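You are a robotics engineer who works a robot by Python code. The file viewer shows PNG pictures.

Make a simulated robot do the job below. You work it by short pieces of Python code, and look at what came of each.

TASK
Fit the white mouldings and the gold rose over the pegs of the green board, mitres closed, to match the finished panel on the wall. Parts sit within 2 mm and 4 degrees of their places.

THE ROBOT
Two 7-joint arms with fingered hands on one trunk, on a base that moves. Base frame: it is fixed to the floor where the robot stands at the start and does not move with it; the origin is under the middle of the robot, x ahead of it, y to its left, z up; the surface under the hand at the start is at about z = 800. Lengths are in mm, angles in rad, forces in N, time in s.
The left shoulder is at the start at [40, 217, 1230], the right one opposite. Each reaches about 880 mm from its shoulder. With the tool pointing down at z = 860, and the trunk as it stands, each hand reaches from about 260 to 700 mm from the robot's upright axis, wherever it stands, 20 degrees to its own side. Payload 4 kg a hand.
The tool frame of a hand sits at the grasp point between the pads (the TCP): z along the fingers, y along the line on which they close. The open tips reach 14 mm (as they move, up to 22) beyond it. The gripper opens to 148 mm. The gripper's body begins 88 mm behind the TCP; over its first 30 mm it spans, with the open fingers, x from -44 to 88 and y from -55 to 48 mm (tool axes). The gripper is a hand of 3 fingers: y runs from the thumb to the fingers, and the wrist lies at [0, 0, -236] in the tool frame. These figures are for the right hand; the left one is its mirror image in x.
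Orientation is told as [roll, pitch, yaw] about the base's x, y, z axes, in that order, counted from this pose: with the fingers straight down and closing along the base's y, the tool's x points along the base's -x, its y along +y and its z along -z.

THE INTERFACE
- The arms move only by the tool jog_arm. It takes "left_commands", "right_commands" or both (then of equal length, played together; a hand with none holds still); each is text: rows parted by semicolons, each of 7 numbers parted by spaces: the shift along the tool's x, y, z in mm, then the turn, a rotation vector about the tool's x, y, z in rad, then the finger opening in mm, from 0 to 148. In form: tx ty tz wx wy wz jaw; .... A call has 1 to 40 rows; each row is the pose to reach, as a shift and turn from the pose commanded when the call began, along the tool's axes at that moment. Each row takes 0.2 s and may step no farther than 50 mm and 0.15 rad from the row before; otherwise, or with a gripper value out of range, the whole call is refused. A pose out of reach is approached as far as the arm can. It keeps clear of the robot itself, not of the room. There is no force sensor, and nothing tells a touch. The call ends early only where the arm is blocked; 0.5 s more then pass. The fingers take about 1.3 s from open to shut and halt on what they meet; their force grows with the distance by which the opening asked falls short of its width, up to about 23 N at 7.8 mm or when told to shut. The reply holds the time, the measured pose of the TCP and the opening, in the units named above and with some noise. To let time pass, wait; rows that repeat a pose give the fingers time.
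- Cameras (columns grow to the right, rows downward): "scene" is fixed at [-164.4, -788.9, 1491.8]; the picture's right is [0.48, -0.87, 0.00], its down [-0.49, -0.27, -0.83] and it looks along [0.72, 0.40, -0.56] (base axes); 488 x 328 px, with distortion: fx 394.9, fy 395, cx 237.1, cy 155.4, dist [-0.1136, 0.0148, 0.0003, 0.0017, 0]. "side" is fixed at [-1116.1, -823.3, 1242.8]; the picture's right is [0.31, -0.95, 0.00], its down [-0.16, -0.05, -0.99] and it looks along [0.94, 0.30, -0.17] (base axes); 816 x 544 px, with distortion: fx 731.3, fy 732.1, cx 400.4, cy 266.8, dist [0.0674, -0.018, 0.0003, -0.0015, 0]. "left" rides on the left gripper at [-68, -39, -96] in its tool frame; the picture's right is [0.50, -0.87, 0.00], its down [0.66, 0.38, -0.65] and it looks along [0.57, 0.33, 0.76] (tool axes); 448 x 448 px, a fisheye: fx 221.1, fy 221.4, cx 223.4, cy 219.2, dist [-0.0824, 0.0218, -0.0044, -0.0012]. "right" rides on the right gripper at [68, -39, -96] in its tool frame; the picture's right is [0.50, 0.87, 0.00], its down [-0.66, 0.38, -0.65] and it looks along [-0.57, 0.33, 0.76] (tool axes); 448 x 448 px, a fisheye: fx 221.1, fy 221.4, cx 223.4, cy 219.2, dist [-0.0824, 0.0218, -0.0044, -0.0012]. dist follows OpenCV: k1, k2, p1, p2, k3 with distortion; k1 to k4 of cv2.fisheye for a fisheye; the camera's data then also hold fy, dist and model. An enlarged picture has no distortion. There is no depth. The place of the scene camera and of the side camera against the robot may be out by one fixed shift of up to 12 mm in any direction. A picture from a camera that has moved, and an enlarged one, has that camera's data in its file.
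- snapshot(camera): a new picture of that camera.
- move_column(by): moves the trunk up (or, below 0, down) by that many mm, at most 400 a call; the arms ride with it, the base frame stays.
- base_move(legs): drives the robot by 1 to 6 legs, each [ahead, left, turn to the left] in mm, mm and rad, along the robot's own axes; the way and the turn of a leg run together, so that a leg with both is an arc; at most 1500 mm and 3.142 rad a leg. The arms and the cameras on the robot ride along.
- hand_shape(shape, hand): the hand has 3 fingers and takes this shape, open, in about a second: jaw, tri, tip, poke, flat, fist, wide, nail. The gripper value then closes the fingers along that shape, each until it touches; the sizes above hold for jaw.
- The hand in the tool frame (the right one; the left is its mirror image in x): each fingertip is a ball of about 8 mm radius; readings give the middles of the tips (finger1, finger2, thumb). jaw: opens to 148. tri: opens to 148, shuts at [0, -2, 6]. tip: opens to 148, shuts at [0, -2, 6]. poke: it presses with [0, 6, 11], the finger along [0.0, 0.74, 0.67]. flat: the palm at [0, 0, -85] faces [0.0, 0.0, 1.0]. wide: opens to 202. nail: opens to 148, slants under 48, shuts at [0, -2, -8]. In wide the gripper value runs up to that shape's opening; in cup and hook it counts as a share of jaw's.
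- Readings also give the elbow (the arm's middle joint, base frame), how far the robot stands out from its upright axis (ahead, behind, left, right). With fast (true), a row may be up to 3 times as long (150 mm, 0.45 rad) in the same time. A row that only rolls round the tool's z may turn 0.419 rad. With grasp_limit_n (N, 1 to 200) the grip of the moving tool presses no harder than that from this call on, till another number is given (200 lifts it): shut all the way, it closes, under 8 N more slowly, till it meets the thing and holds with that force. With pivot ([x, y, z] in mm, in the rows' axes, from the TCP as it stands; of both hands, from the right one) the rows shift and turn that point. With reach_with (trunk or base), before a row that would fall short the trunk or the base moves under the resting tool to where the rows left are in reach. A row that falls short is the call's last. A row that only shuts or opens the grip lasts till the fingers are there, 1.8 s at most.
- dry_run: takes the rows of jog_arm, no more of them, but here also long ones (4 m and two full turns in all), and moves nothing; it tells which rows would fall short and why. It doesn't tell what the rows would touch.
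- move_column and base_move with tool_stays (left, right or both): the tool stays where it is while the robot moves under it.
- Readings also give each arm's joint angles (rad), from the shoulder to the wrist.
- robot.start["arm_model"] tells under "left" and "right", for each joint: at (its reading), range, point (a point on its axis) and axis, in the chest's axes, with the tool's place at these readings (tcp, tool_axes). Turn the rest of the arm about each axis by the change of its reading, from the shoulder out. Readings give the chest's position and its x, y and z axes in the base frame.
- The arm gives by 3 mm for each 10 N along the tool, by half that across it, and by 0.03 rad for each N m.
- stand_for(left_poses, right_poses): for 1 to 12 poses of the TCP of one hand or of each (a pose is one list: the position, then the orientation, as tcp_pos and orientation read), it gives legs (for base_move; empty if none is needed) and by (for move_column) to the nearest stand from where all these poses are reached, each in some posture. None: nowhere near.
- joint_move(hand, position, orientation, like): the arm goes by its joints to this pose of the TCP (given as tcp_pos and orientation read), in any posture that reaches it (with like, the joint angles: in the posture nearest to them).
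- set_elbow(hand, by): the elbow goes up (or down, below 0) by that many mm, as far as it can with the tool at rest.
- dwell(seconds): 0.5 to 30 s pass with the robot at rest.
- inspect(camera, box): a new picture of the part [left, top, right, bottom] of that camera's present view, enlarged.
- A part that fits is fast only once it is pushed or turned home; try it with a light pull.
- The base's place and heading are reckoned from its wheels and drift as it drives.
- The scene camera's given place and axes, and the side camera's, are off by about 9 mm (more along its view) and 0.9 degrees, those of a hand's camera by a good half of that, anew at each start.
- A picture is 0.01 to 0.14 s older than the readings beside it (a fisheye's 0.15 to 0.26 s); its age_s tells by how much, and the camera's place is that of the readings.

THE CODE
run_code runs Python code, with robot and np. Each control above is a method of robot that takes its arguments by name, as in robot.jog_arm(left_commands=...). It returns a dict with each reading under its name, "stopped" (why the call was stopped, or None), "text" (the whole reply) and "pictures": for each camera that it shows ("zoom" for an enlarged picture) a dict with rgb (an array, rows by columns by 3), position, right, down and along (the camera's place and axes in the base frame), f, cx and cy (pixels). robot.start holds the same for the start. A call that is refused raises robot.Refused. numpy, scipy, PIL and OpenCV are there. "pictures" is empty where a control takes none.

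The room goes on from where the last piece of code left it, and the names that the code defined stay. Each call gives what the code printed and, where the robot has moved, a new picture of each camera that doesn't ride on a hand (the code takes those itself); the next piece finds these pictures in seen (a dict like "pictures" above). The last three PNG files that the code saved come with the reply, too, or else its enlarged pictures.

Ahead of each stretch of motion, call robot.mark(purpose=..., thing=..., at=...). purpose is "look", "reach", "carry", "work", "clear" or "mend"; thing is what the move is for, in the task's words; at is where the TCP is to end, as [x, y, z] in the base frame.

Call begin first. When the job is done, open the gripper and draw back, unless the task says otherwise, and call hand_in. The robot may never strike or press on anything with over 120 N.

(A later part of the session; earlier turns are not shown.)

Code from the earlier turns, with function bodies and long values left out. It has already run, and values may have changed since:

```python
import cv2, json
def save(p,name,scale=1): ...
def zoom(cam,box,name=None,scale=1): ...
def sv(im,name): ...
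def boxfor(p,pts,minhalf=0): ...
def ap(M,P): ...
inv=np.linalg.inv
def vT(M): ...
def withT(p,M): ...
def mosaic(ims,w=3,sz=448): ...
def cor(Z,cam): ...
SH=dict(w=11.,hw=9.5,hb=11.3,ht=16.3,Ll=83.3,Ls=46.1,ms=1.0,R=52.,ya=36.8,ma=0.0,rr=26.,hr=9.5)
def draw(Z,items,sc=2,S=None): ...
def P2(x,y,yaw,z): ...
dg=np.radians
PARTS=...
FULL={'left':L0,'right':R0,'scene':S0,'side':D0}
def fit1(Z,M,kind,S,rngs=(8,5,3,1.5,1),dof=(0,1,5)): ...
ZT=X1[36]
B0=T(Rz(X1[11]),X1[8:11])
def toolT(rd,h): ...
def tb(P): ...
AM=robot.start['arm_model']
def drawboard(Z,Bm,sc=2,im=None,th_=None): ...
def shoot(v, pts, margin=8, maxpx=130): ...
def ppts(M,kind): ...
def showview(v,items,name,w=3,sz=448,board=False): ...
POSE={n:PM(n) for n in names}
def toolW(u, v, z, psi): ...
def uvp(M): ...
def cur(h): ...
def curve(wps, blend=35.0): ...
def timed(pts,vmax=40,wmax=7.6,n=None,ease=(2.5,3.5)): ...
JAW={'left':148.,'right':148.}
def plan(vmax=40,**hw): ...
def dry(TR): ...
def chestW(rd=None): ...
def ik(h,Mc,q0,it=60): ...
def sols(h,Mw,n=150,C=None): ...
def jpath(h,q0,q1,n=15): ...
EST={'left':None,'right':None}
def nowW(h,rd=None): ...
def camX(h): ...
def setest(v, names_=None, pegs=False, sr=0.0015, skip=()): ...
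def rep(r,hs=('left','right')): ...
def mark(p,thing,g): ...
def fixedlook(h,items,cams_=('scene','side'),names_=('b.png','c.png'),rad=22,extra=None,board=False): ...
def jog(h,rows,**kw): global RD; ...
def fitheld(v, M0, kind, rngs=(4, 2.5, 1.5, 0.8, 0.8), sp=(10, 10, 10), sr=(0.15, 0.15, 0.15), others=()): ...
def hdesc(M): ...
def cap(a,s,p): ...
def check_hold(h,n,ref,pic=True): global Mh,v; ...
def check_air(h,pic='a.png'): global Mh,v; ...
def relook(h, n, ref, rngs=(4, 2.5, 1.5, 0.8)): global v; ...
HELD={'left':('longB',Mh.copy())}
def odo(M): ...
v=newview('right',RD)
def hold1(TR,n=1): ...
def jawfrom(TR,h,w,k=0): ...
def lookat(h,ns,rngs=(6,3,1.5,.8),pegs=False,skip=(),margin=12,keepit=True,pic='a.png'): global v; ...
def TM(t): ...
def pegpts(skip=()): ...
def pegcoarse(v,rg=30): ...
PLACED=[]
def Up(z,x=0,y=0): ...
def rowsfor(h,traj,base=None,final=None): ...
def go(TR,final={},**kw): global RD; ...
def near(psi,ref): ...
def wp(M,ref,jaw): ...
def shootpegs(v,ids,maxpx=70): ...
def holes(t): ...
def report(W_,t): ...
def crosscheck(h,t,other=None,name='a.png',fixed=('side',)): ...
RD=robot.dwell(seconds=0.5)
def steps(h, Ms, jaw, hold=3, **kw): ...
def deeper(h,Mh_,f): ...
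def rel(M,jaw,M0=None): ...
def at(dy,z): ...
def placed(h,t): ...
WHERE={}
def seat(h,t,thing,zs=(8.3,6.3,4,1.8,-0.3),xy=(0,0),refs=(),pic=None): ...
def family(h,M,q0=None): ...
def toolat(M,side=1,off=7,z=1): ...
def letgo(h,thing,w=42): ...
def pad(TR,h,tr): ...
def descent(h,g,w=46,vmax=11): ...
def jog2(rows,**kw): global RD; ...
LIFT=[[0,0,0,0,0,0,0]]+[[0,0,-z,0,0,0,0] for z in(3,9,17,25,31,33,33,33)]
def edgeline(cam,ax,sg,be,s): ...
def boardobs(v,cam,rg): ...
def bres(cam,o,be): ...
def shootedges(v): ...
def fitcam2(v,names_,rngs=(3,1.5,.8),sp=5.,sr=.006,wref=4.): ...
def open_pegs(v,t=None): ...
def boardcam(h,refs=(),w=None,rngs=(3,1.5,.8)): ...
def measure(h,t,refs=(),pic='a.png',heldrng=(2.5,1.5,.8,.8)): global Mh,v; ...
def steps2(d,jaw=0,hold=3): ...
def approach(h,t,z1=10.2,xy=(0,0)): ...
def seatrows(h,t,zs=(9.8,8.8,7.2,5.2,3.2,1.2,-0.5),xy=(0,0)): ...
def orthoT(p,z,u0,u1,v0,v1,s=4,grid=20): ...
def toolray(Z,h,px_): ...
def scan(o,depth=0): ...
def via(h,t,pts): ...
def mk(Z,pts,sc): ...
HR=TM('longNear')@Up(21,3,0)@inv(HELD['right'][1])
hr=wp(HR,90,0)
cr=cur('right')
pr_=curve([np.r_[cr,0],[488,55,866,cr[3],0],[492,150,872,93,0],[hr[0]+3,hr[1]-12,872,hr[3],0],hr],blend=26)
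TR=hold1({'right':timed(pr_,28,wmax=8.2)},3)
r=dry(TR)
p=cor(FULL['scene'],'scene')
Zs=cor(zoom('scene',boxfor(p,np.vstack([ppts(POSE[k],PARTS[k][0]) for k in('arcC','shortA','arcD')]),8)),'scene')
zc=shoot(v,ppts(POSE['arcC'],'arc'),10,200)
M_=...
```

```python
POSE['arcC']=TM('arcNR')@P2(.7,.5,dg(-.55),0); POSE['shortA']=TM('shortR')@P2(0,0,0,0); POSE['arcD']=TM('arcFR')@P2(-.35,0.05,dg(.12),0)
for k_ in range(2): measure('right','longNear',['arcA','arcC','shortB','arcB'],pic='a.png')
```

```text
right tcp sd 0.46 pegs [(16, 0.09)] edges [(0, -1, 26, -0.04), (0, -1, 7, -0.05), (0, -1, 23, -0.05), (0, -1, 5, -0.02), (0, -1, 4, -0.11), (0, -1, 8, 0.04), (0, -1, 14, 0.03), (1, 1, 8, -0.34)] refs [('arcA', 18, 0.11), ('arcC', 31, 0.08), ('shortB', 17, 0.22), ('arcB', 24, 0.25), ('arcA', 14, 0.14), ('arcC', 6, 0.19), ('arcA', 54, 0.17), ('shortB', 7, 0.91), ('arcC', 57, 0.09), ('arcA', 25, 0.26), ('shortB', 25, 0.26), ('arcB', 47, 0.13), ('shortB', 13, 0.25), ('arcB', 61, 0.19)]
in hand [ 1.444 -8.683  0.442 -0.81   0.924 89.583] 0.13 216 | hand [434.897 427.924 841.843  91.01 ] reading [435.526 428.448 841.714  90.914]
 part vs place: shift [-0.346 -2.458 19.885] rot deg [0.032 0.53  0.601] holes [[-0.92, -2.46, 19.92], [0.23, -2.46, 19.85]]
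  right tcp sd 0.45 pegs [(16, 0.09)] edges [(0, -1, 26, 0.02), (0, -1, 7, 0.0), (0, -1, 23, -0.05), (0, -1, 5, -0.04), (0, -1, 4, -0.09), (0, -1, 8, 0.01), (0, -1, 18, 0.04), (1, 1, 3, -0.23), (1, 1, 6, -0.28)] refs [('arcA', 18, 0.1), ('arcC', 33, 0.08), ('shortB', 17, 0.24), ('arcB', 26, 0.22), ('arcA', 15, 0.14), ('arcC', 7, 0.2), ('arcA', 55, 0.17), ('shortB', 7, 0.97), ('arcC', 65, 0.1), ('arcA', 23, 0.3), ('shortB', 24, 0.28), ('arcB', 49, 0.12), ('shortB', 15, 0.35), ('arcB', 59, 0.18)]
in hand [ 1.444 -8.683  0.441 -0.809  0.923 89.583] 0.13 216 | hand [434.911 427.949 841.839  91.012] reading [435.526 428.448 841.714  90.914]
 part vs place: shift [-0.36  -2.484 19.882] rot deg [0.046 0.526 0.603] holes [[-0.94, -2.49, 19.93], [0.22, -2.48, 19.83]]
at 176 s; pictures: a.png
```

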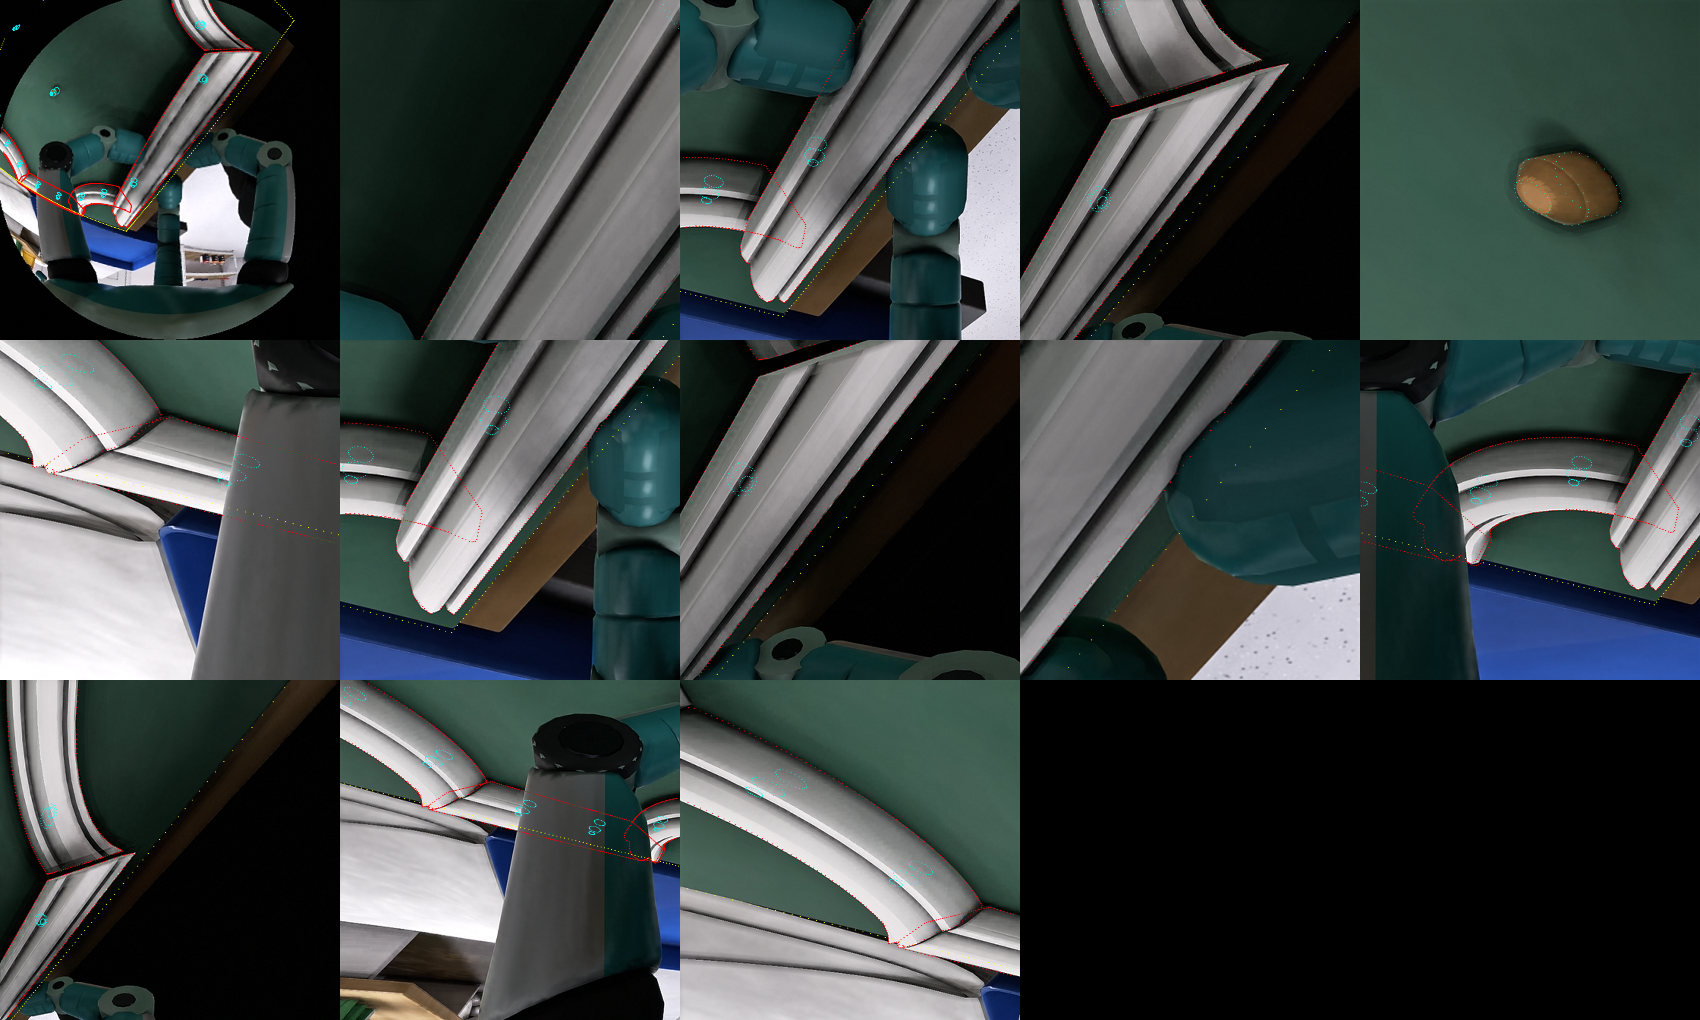

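```python
steps('right',via('right','longNear',[(1.8,-.8,19.4),(3.4,0.1,17.6),(3.4,0.1,14.4),(2.3,0.1,11.3),(0.7,0,10.3)]),0)
measure('right','longNear',['arcA','arcC','shortB','arcB'],pic='a.png')
```

```text
t 177.4 stopped None chest z 1106.9
  right [432.805 425.167 831.623  90.553] read [559.5, 218.3, 828.3] [0.025, 0.016, 1.171] w 27.0 q [1.339, -0.152, -1.525, 1.953, -2.475, 2.15, 1.347] elbow [ 548.  176. 1033.] tips [[17.1, 10.2, -8.6], [-14.4, 10.0, -9.2], [0.2, -23.6, -8.2]]
  right tcp sd 0.47 pegs [(16, 0.02)] edges [(0, -1, 28, -0.05), (0, -1, 3, -0.34), (0, -1, 28, -0.0), (0, -1, 8, 0.02), (0, -1, 10, -0.22), (1, 1, 8, -0.05), (1, 1, 10, -0.17)] refs [('arcA', 9, 0.08), ('arcC', 28, 0.14), ('shortB', 17, 0.28), ('arcB', 13, 0.35), ('arcA', 8, 0.05), ('arcC', 8, 0.87), ('arcA', 37, 0.1), ('arcC', 56, 0.12), ('arcA', 14, 0.14), ('shortB', 19, 0.17), ('arcB', 38, 0.13), ('shortB', 8, 0.57), ('arcB', 46, 0.21)]
in hand [ 1.399 -8.679  0.436 -0.797  0.803 89.6  ] 0.16 205 | hand [432.8   423.851 832.234  90.414] reading [433.354 425.658 831.514  90.456]
 part vs place: shift [ 1.776  1.664 10.175] rot deg [ 0.292 -0.339  0.008] holes [[1.77, 1.66, 10.46], [1.78, 1.66, 9.89]]
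at 177 s; pictures: scene, side, a.png
```

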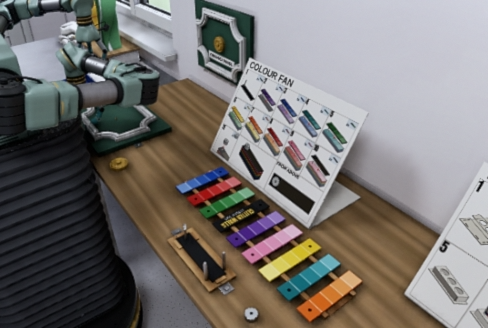

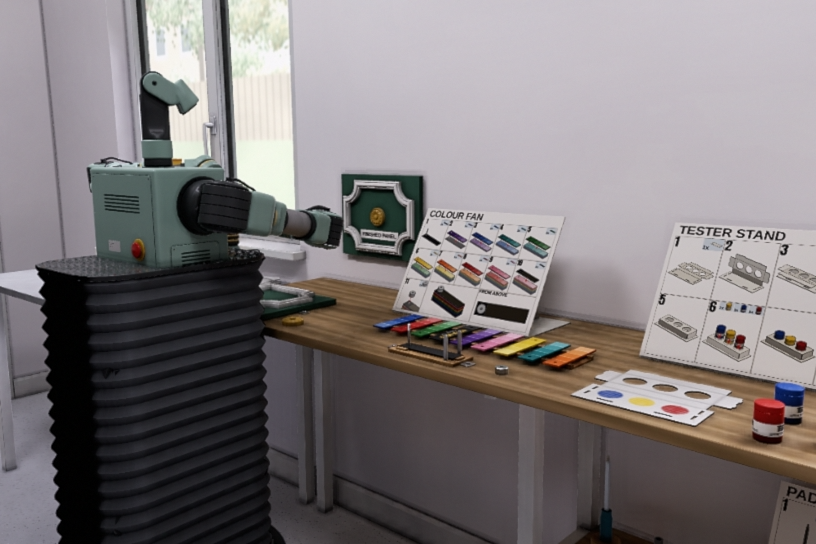

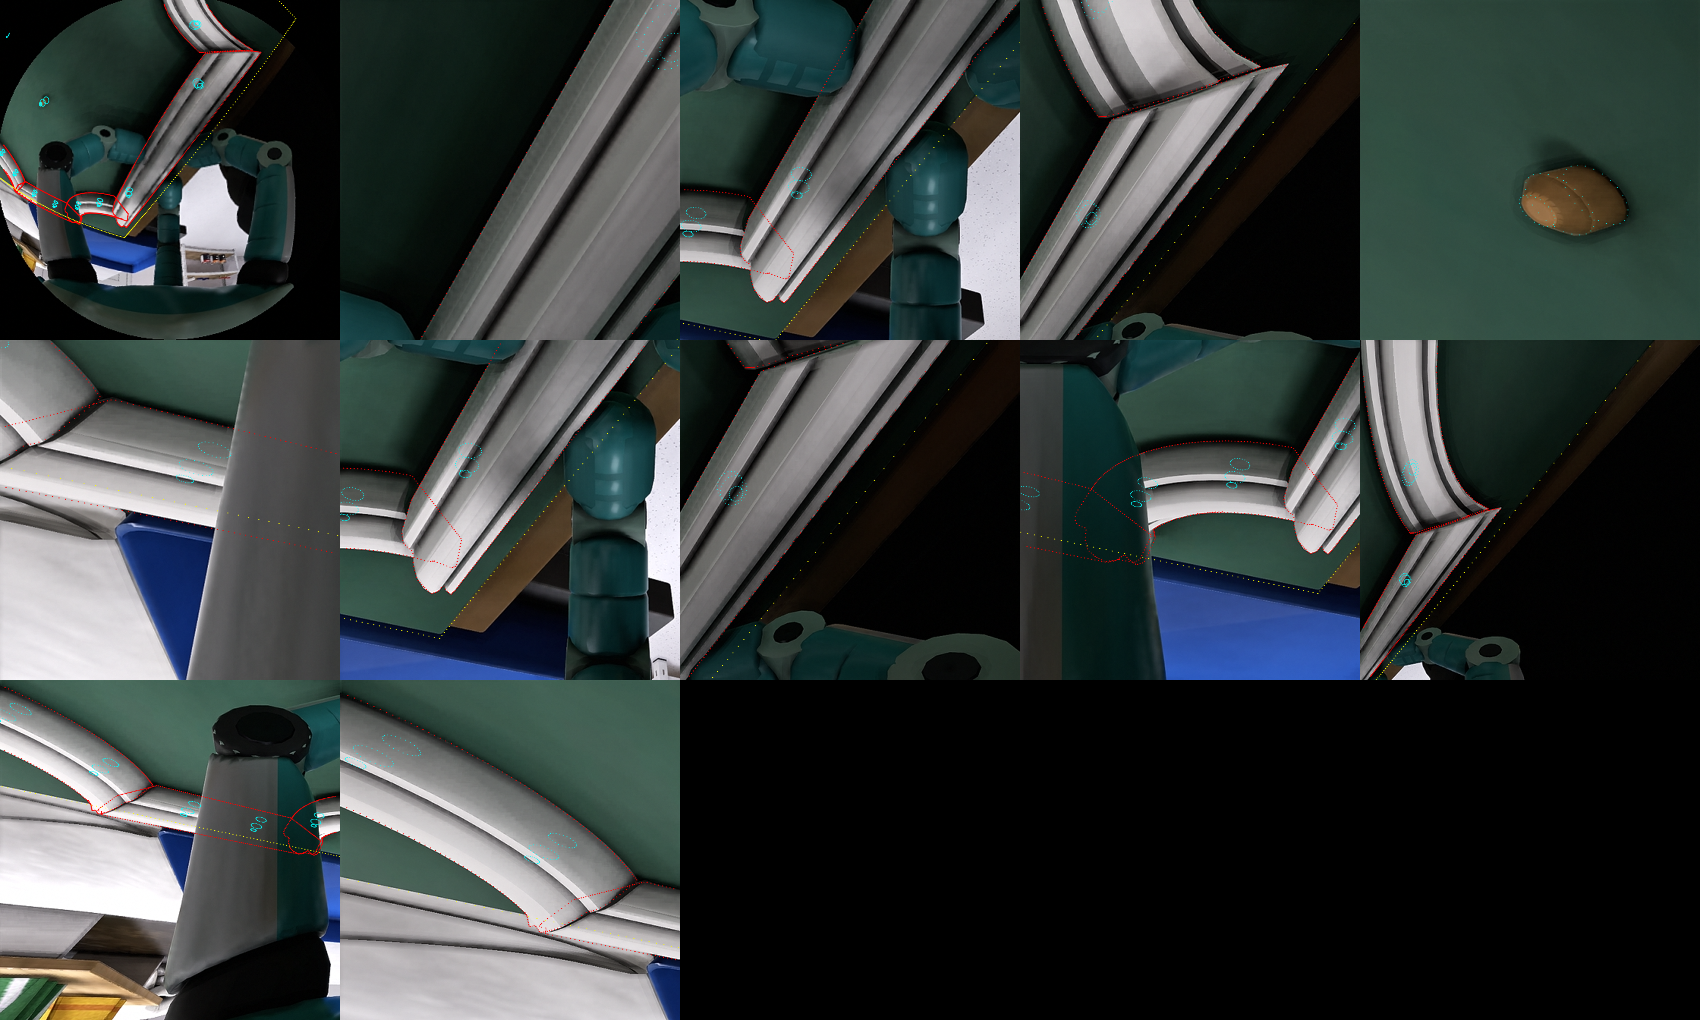

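```python
Mprev=HELD['right'][1].copy()
mark('work','long white moulding',uvp(TM('longNear')@inv(Mprev)))
steps('right',[TM('longNear')@Up(z,x,y)@inv(Mprev) for x,y,z in((.7,.6,10.1),(.1,.1,9.6),(0,0,8.6),(0,0,7.1),(0,0,5.1),(0,0,3.1),(0,0,1.0),(0,0,-.8))],0)
measure('right','longNear',['arcA','arcC','shortB','arcB'],pic='a.png'); report(EST['right']@Mprev,'longNear')
Zm=[]
for s_ in(1,-1): Zm+=shoot(v,ap(TM('longNear'),np.array([[0,83.*s_,8.]])+np.array([[-16,-16*s_,0],[16,16*s_,0],[0,-10,8],[0,10,8]])),8,300)
sv(mosaic([Z['rgb'] for Z in Zm],2,800),'b.png')
```

```text
t 179.7 stopped None chest z 1106.9
  right [434.25  425.625 822.336  90.472] read [561.5, 219.4, 818.4] [0.022, 0.012, 1.172] w 27.1 q [1.321, -0.15, -1.545, 1.943, -2.492, 2.128, 1.347] elbow [ 547.  172. 1026.] tips [[17.1, 10.2, -8.6], [-14.4, 10.0, -9.2], [0.2, -23.6, -8.2]]
  right tcp sd 0.45 pegs [(16, 0.11)] edges [(0, -1, 22, -0.07), (0, -1, 4, -0.42), (0, -1, 26, -0.08), (0, -1, 3, -0.29), (0, -1, 6, 0.15), (0, -1, 13, -0.38), (0, -1, 17, 0.23), (1, 1, 3, -0.14), (1, 1, 8, -0.14)] refs [('arcA', 17, 0.08), ('arcC', 36, 0.15), ('arcA', 30, 0.06), ('shortB', 9, 0.21), ('arcB', 11, 0.25), ('arcA', 14, 0.09), ('arcC', 10, 0.07), ('arcA', 45, 0.07), ('arcC', 56, 0.17), ('arcA', 56, 0.08), ('shortB', 15, 0.14), ('arcB', 14, 0.12), ('shortB', 8, 0.44), ('arcB', 41, 0.21)]
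in hand [ 0.409 -8.373  0.47  -0.68  -0.817 89.634] 0.32 170 | hand [434.987 426.052 821.854  90.363] reading [434.754 427.461 821.614  90.513]
 part vs place: shift [-0.099 -1.521 -0.219] rot deg [ 0.023 -1.715 -0.024] holes [[-0.08, -1.52, -0.2], [-0.12, -1.52, -0.24]]
 part vs place: shift [-0.412 -0.533 -0.178] rot deg [-0.094 -0.096 -0.038] holes [[-0.38, -0.53, -0.27], [-0.45, -0.53, -0.09]]
at 180 s; pictures: scene, side, a.png, b.png
```

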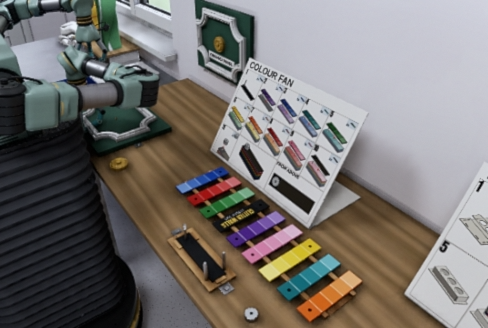

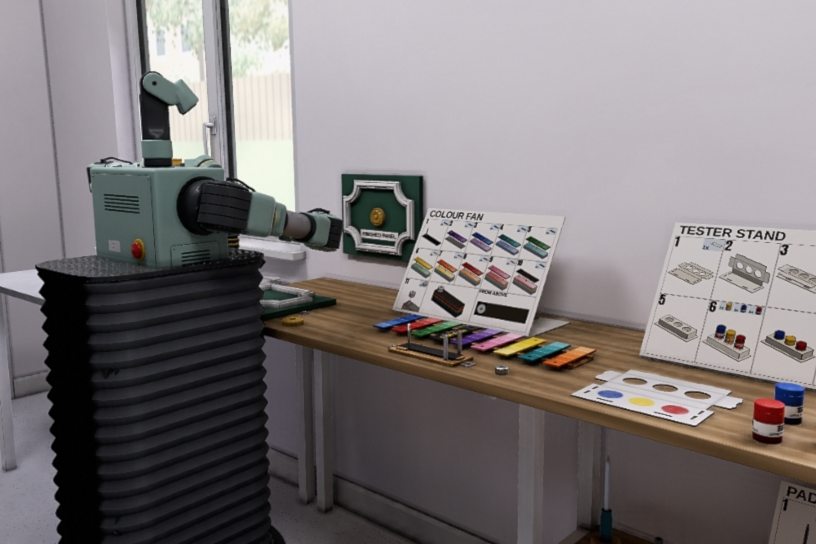

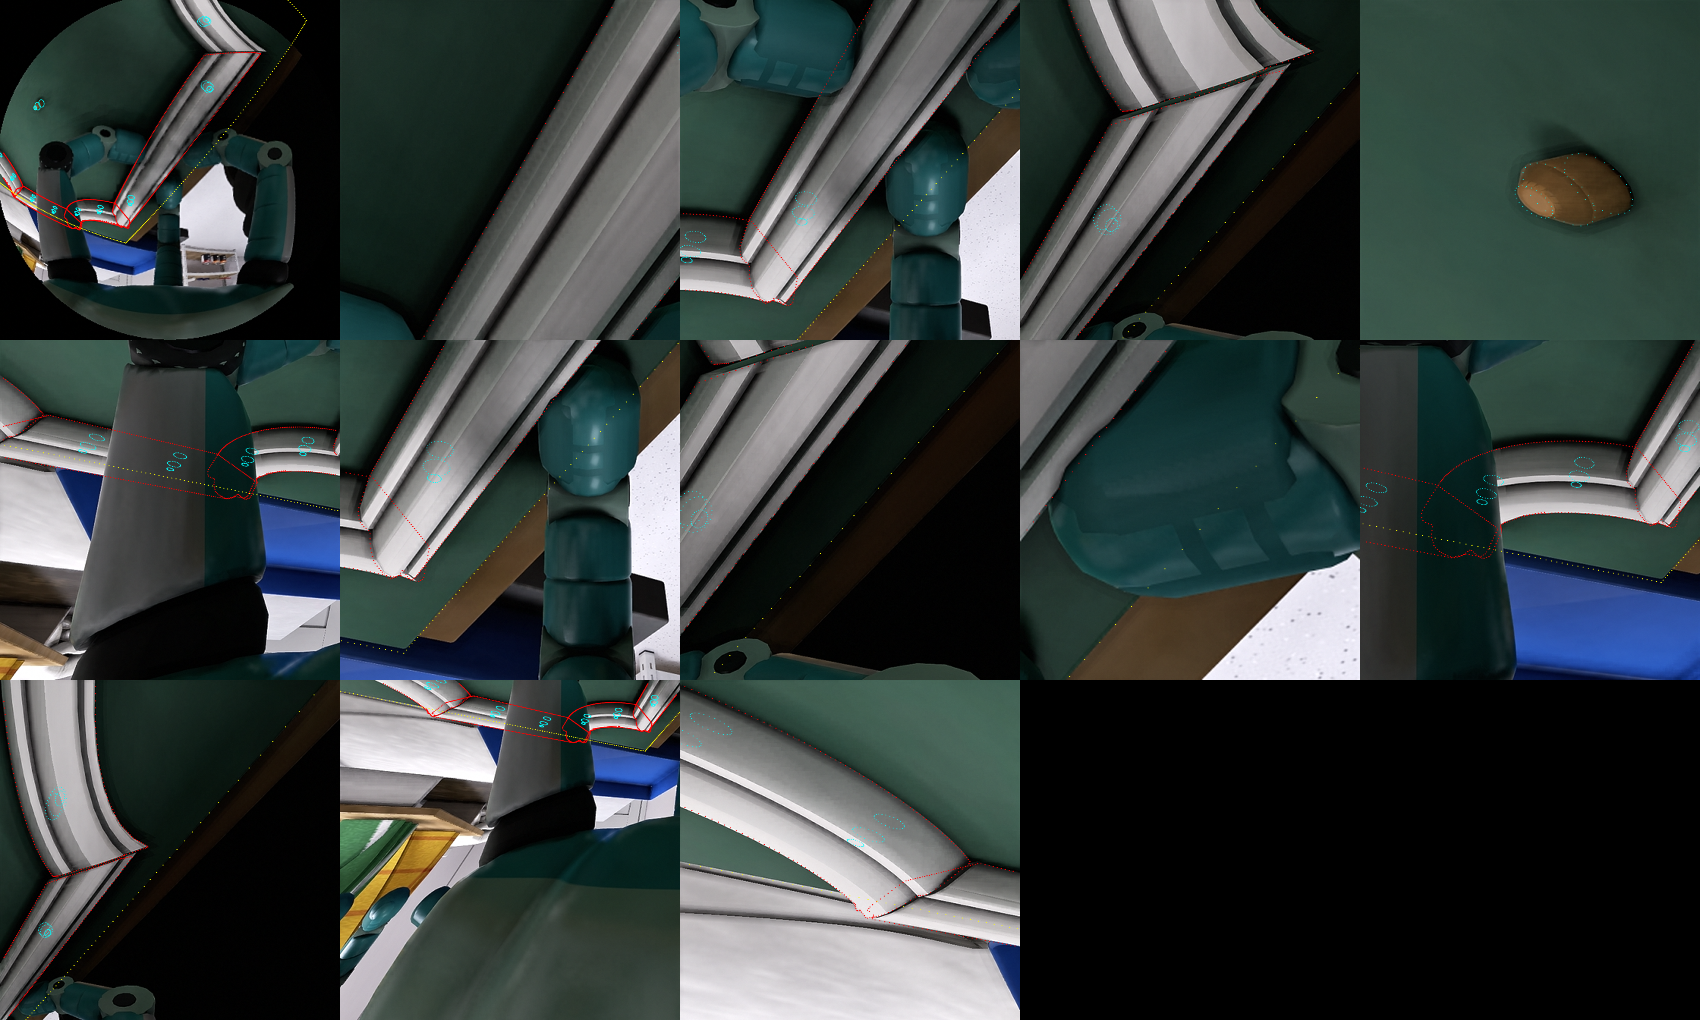

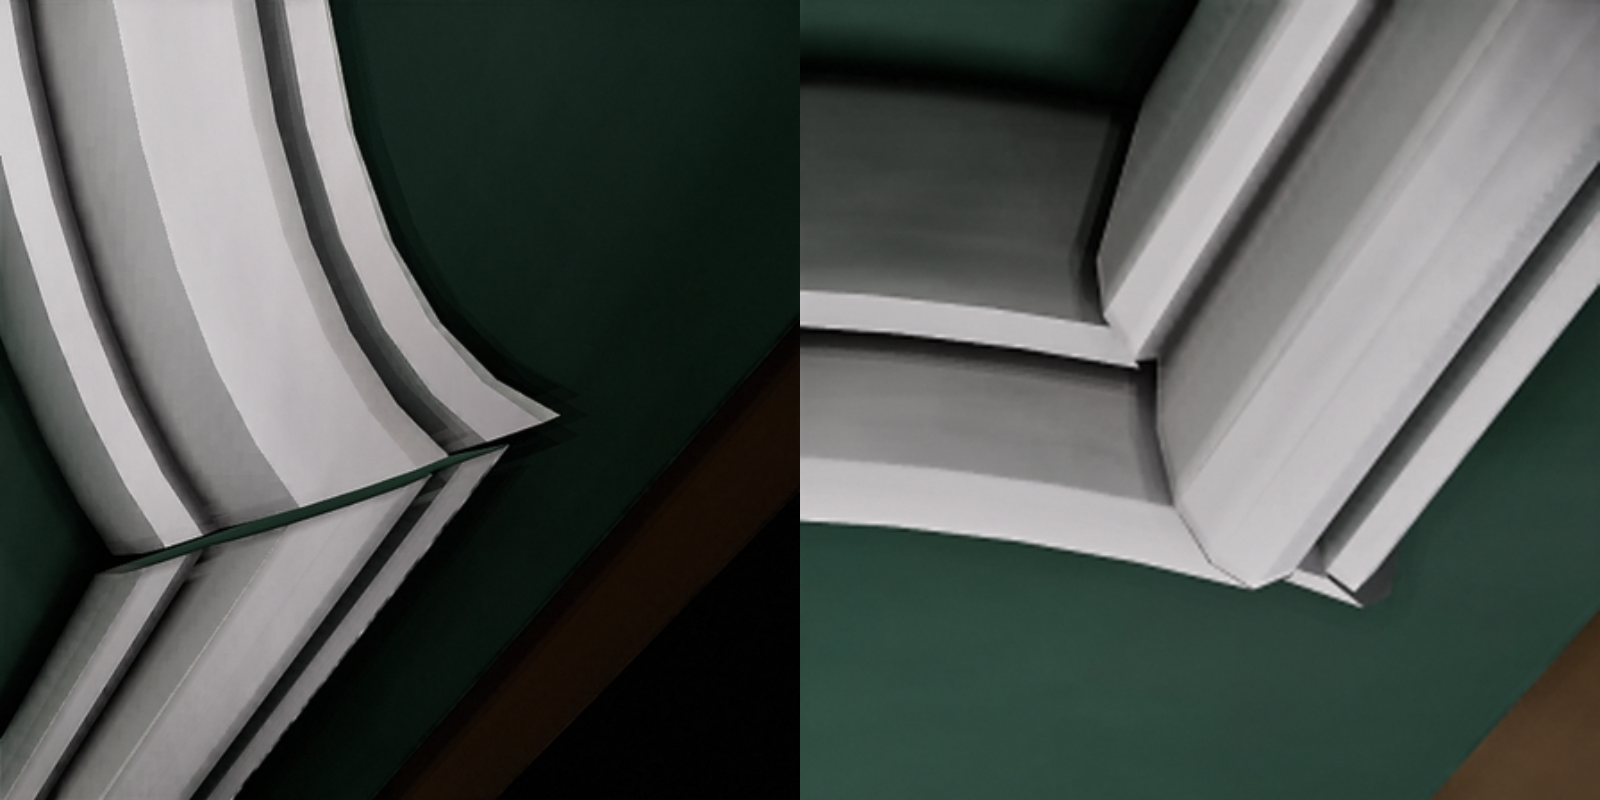

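```python
Zw=zoom('side',[362,202,392,230]); Zw2=zoom('scene',[204,30,234,58]); 
p=cor(FULL['scene'],'scene'); Zr=cor(zoom('scene',boxfor(p,ppts(POSE['rose'],'rose'),6)),'scene')
sv(mosaic([Zw['rgb'],Zw2['rgb']],2,900),'a.png'); sv(Zr['rgb'],'b.png'); save(zoom('side',[335,168,430,268]),'c.png',1)
C0=chestW(); pr=tb(POSE['rose'][:3,3]); print(pr)
for dz_ in(0,60,90,120):
    C=Up(dz_)@C0; out=[]
    for P_ in((pr[0],pr[1],818,90),(pr[0],pr[1],850,90),(pr[0]+10,pr[1]+30,880,90),(541,424,837,90)):
        q,ok=ik('right',inv(C)@toolW(*P_),np.array(RD['right_joint angles'])); out.append((bool(ok),round(float(q[3]),2),round(float(q[5]),2)))
    print(dz_,out)
C=C0; print(AM['right']['range'])
```

```text
[448.272 179.498 803.033]
0 [(False, 2.48, 2.05), (False, 2.48, 2.11), (True, 2.46, 2.17), (True, 1.68, 2.03)]
60 [(True, 2.44, 1.93), (False, 2.48, 1.99), (True, 2.44, 2.06), (True, 1.64, 1.95)]
90 [(True, 2.39, 1.87), (True, 2.45, 1.94), (True, 2.41, 2.01), (True, 1.61, 1.9)]
120 [(True, 2.34, 1.81), (True, 2.4, 1.88), (True, 2.38, 1.95), (True, 1.56, 1.85)]
[[-1.15192, 2.96706], [-0.40143, 2.56563], [-2.56563, 2.56563], [0.03491, 2.51327], [-2.86234, 2.86234], [-2.86234, 2.86234], [-3.00197, 3.00197]]
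at 180 s; pictures: a.png, b.png, c.png
```

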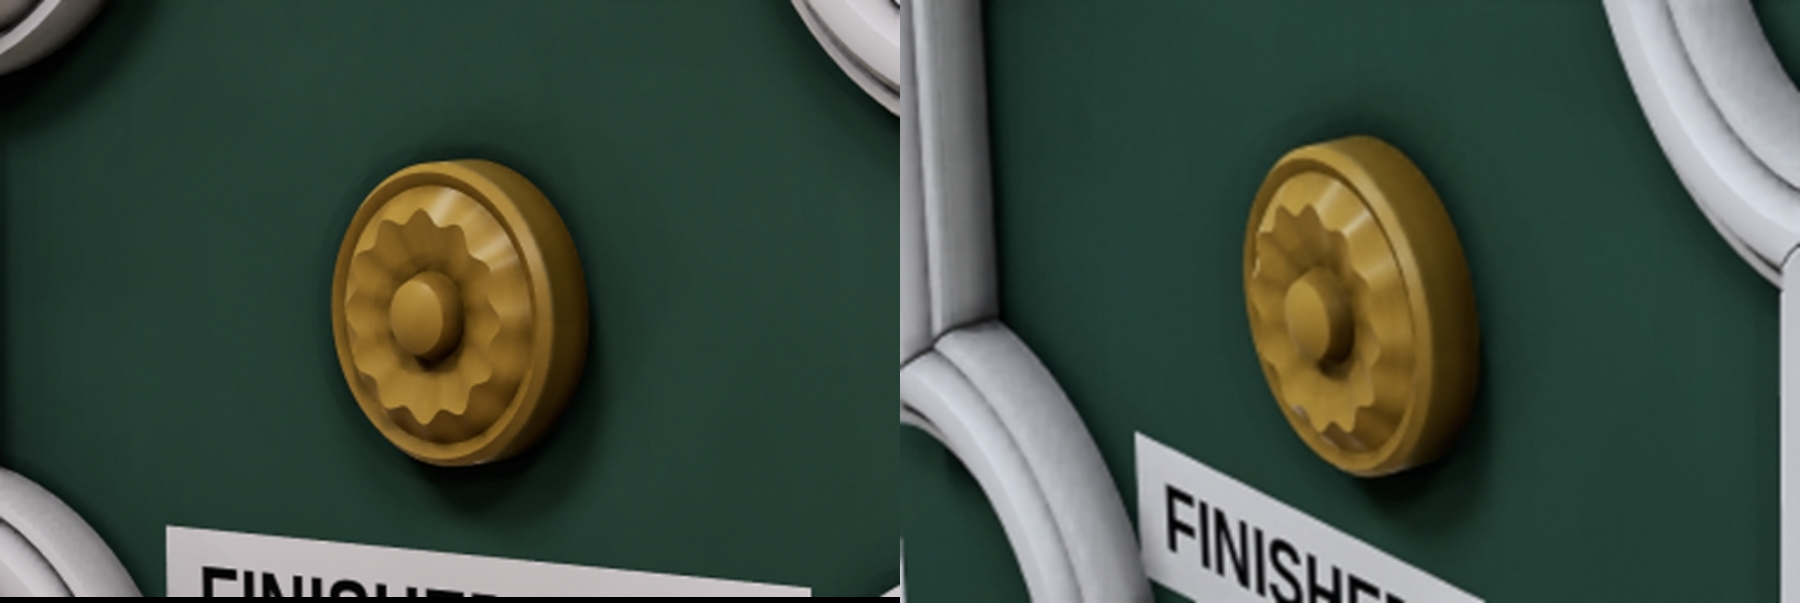

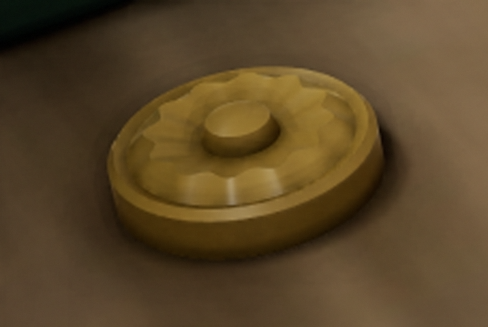

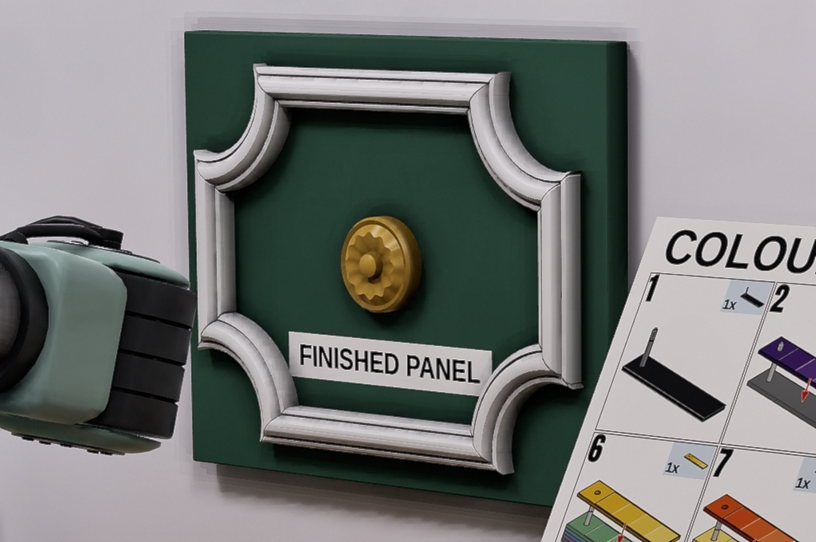

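```python
placed('right','longNear'); POSE['longA']=TM('longNear')@P2(-.35,-.6,0,0); letgo('right','long white moulding',42)
def adopt(r):
    global RD
    old=RD; RD=r
    for h in('left','right'): EST[h]=EST[h]@inv(toolT(old,h))@toolT(r,h)
    rep(r)
mark('clear','long white moulding',cur('right')+[0,0,100,0])
adopt(robot.move_column(by=100))
mark('reach','gold rose',[pr[0],pr[1],ZT+15])
adopt(robot.hand_shape(shape='tri',hand='right')); JAW['right']=148.
cr=cur('right'); gR=np.array([pr[0],pr[1],ZT+15.2,90.])
pr_=curve([np.r_[cr,148],[gR[0]+8,gR[1]+40,895,90,80],[gR[0],gR[1],gR[2]+28,90,74]],blend=35)
TR=hold1({'right':timed(pr_,30)},3); print(np.round(TR['right']).tolist()); r=dry(TR)
w=boardcam('right',['arcA','arcC','longA','longB','arcB','arcD'])
showview(w,[(POSE[k],PARTS[k][0]) for k in PLACED],'a.png',5,340,True); sv(cv2.resize(w['full']['rgb'],None,fx=2,fy=2,interpolation=cv2.INTER_CUBIC),'b.png'); print(cur('right'))
```

```text
t 180.9 stopped None chest z 1106.9
  right [435.261 426.17  822.056  90.363] read [561.8, 219.4, 818.6] [0.022, 0.012, 1.172] w 45.6 q [1.323, -0.15, -1.545, 1.943, -2.492, 2.128, 1.347] elbow [ 547.  172. 1026.] tips [[24.7, 14.4, -8.0], [-25.4, 15.0, -8.0], [0.3, -31.5, -7.8]]
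t 182.6 stopped None chest z 1204.7
  left [ 579.974  730.778 1031.061   44.893] read [817.4, 442.5, 1025.9] [0.005, 0.002, 0.377] w 47.5 q [1.908, 1.255, -1.803, 1.857, -2.11, 1.997, -0.862] elbow [ 330.  858. 1249.] tips [[-26.9, 14.4, -8.1], [26.9, 14.8, -7.9], [0.4, -31.2, -8.3]]
  right [435.633 426.707 918.26   90.363] read [562.9, 219.5, 914.8] [0.022, 0.012, 1.172] w 41.1 q [1.323, -0.15, -1.538, 1.944, -2.494, 2.136, 1.342] elbow [ 549.  172. 1121.] tips [[24.9, 14.0, -7.1], [-25.3, 14.3, -7.3], [0.3, -29.1, -7.6]]
t 183.5 stopped None chest z 1204.7
  left [ 579.999  730.461 1031.76    44.893] read [817.3, 442.2, 1026.6] [0.003, 0.0, 0.377] w 47.5 q [1.911, 1.253, -1.803, 1.857, -2.11, 1.998, -0.862] elbow [ 330.  858. 1249.] tips [[-26.9, 14.4, -8.1], [26.9, 14.8, -7.9], [0.4, -31.2, -8.3]]
  right [436.846 426.366 921.767  90.363] read [563.9, 218.7, 918.3] [0.022, 0.012, 1.172] w 143.9 q [1.325, -0.15, -1.536, 1.946, -2.492, 2.138, 1.342] elbow [ 548.  174. 1125.] tips [[68.9, 40.5, 7.0], [-69.0, 39.9, 6.9], [0.1, -80.3, 7.2]]
[[437.0, 420.0, 921.0, 90.0, 146.0], [439.0, 403.0, 919.0, 90.0, 140.0], [442.0, 375.0, 915.0, 90.0, 131.0], [444.0, 345.0, 911.0, 90.0, 121.0], [447.0, 315.0, 907.0, 90.0, 112.0], [450.0, 286.0, 904.0, 90.0, 102.0], [453.0, 256.0, 900.0, 90.0, 92.0], [454.0, 227.0, 892.0, 90.0, 83.0], [453.0, 204.0, 876.0, 90.0, 78.0], [450.0, 190.0, 859.0, 90.0, 76.0], [449.0, 182.0, 850.0, 90.0, 74.0], [448.0, 179.0, 846.0, 90.0, 74.0], [448.0, 179.0, 846.0, 90.0, 74.0], [448.0, 179.0, 846.0, 90.0, 74.0], [448.0, 179.0, 846.0, 90.0, 74.0]]
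15 rows: every row is in reach
right fingertips at the last pose, as now bent (base frame): [[412.0, -59.0, 835.0], [466.0, 67.0, 835.0], [550.0, -44.0, 835.0]]
  right tcp sd 0.37 pegs [(16, 0.42), (16, 0.21)] edges [(0, 1, 8, 0.04), (1, 1, 9, -0.01), (0, -1, 30, -0.16), (1, 1, 11, 0.56), (0, -1, 25, -0.05), (0, -1, 17, -0.15), (0, -1, 10, -0.15), (1, 1, 23, 0.53), (0, -1, 52, 0.15), (1, -1, 11, -0.04), (0, -1, 17, -0.0), (0, -1, 26, -0.17), (0, 1, 42, -0.07), (0, 1, 26, 0.05), (1, 1, 9, -0.02)] refs [('arcB', 42, 0.37), ('arcA', 40, 0.24), ('longA', 47, 0.06), ('arcC', 45, 0.31), ('longA', 89, 0.09), ('longA', 23, 0.05), ('arcA', 85, 0.2), ('longA', 41, 0.1), ('arcC', 86, 0.32), ('longA', 87, 0.13), ('arcC', 38, 0.32), ('longA', 107, 0.08), ('arcA', 31, 0.28), ('longA', 99, 0.08), ('longB', 142, 0.28), ('arcB', 33, 0.1), ('longB', 49, 0.63), ('arcB', 60, 0.27)]
[435.293 425.601 920.918  90.418]
at 183 s; pictures: scene, side, a.png, b.png
```

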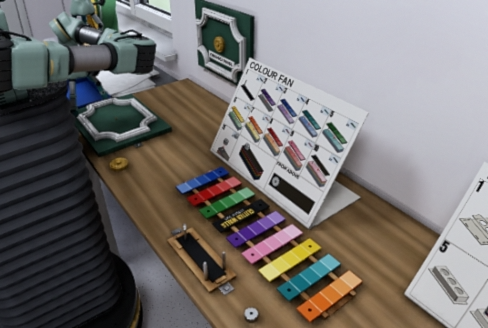

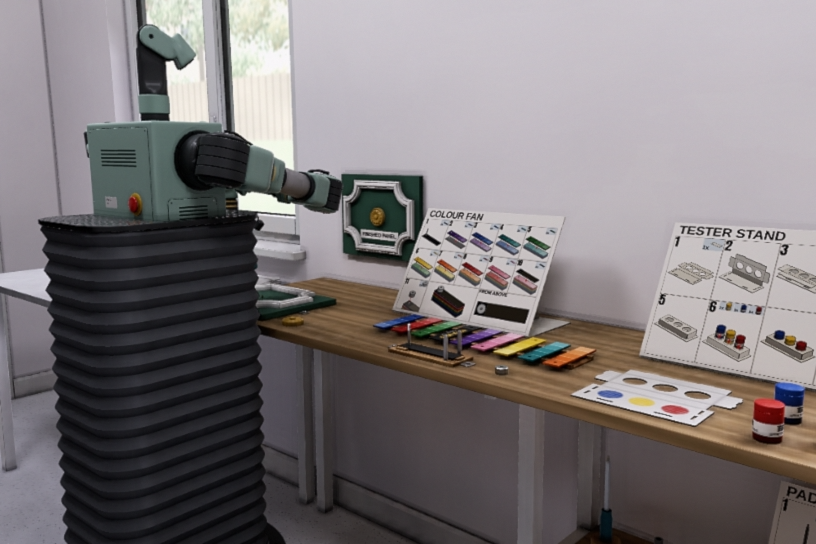

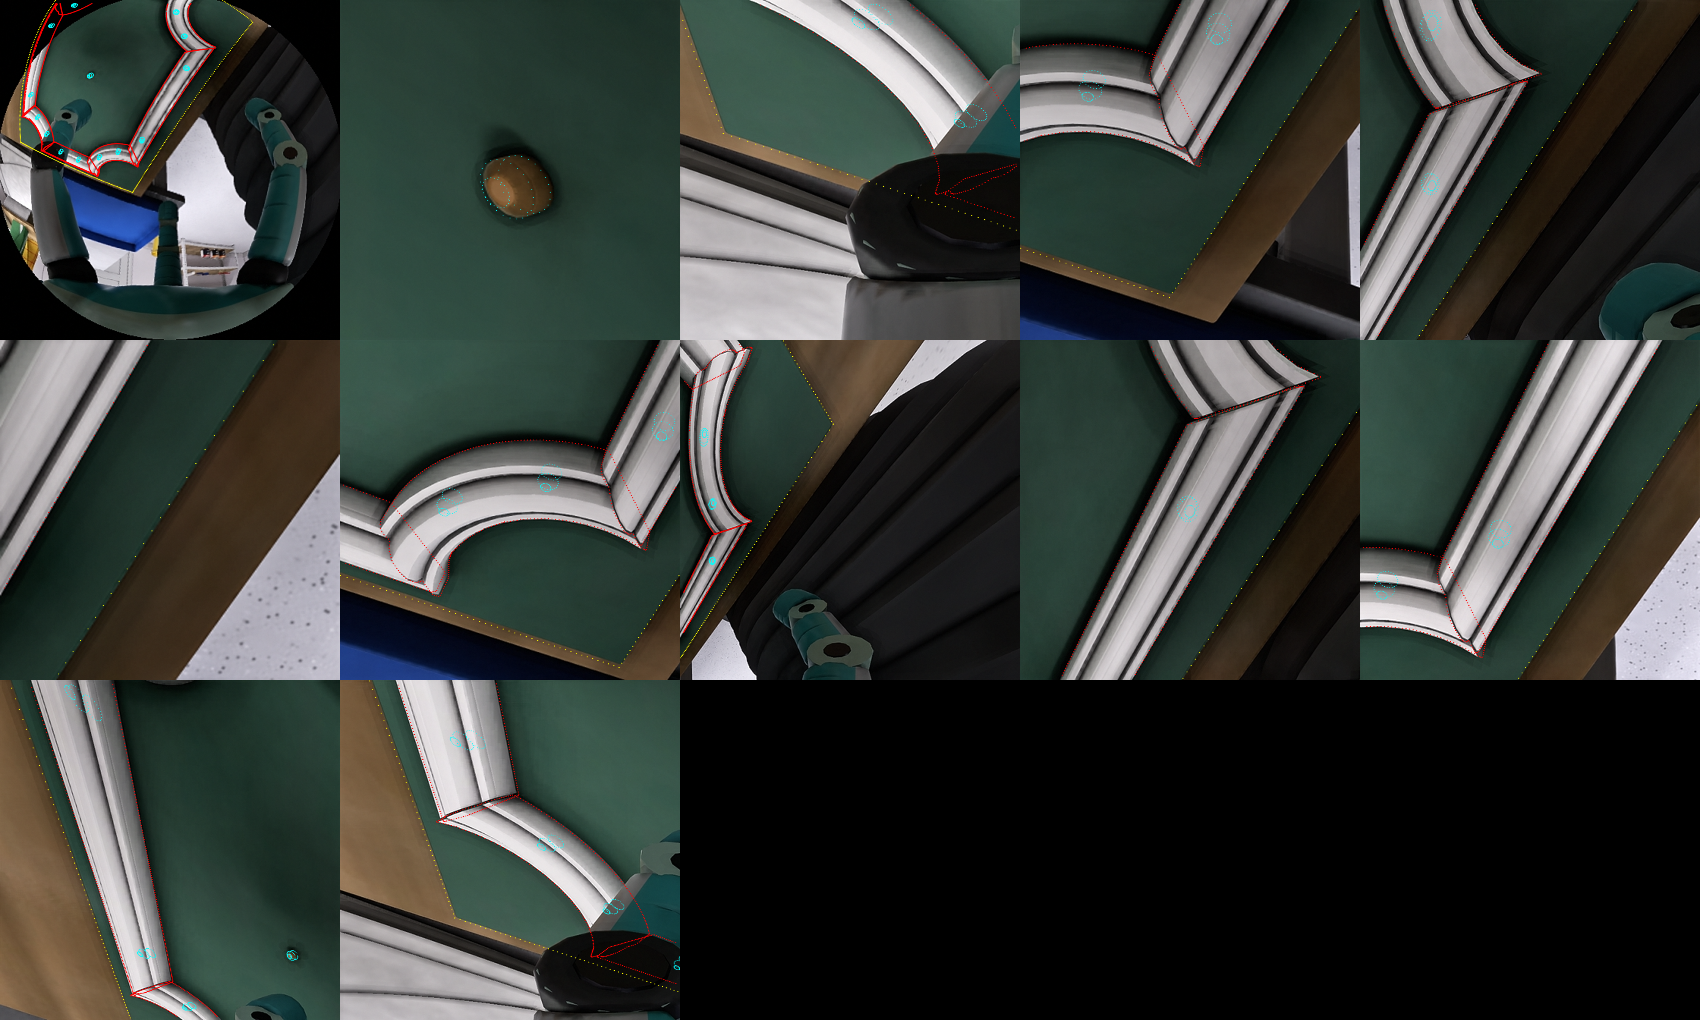

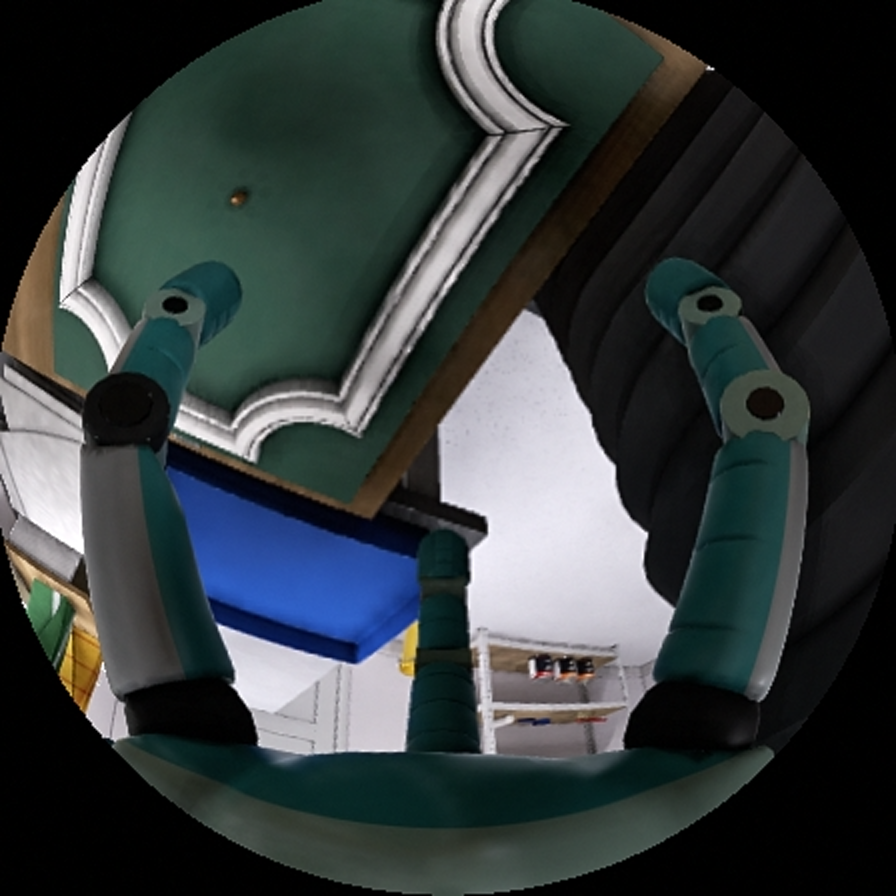

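```python
TR=hold1({'right':timed(curve([np.r_[cur('right'),148],[gR[0]+8,gR[1]+40,895,90,80],[gR[0],gR[1],gR[2]+28,90,74]],blend=35),30)},3)
go(TR)
lookat('right',['rose','shortA','arcC'],keepit=False,pic='a.png'); print(hdesc(inv(nowW('right'))@POSE['rose']))
Zr=withT(v['Z'][0],v['cam']); sv(draw(Zr,[(POSE['rose'],'rose')],2),'b.png')
fixedlook('right',[(POSE['rose'],'rose')],cams_=('side',),names_=('c.png',),rad=45)
```

```text
t 186.6 stopped None chest z 1208.5
  right [448.357 179.26  846.057  90.018] read [478.2, -12.9, 844.3] [-0.003, 0.005, 1.165] w 74.0 q [1.185, 0.599, -1.684, 2.435, -2.676, 1.963, 1.213] elbow [ 499.  -93. 1091.] tips [[39.7, 22.4, 6.4], [-38.3, 22.4, 5.6], [-0.6, -44.7, 5.7]]
  miss right [ 0.086 -0.238 -0.176  0.018]
hand [448.208 179.935 848.053  90.507] reading [450.402 181.174 847.514  90.112] res 0.35 (234, 0)
[  0.302  -0.201  45.02    0.088  -0.233 -66.982]
at 187 s; pictures: scene, side, a.png, b.png, c.png
```

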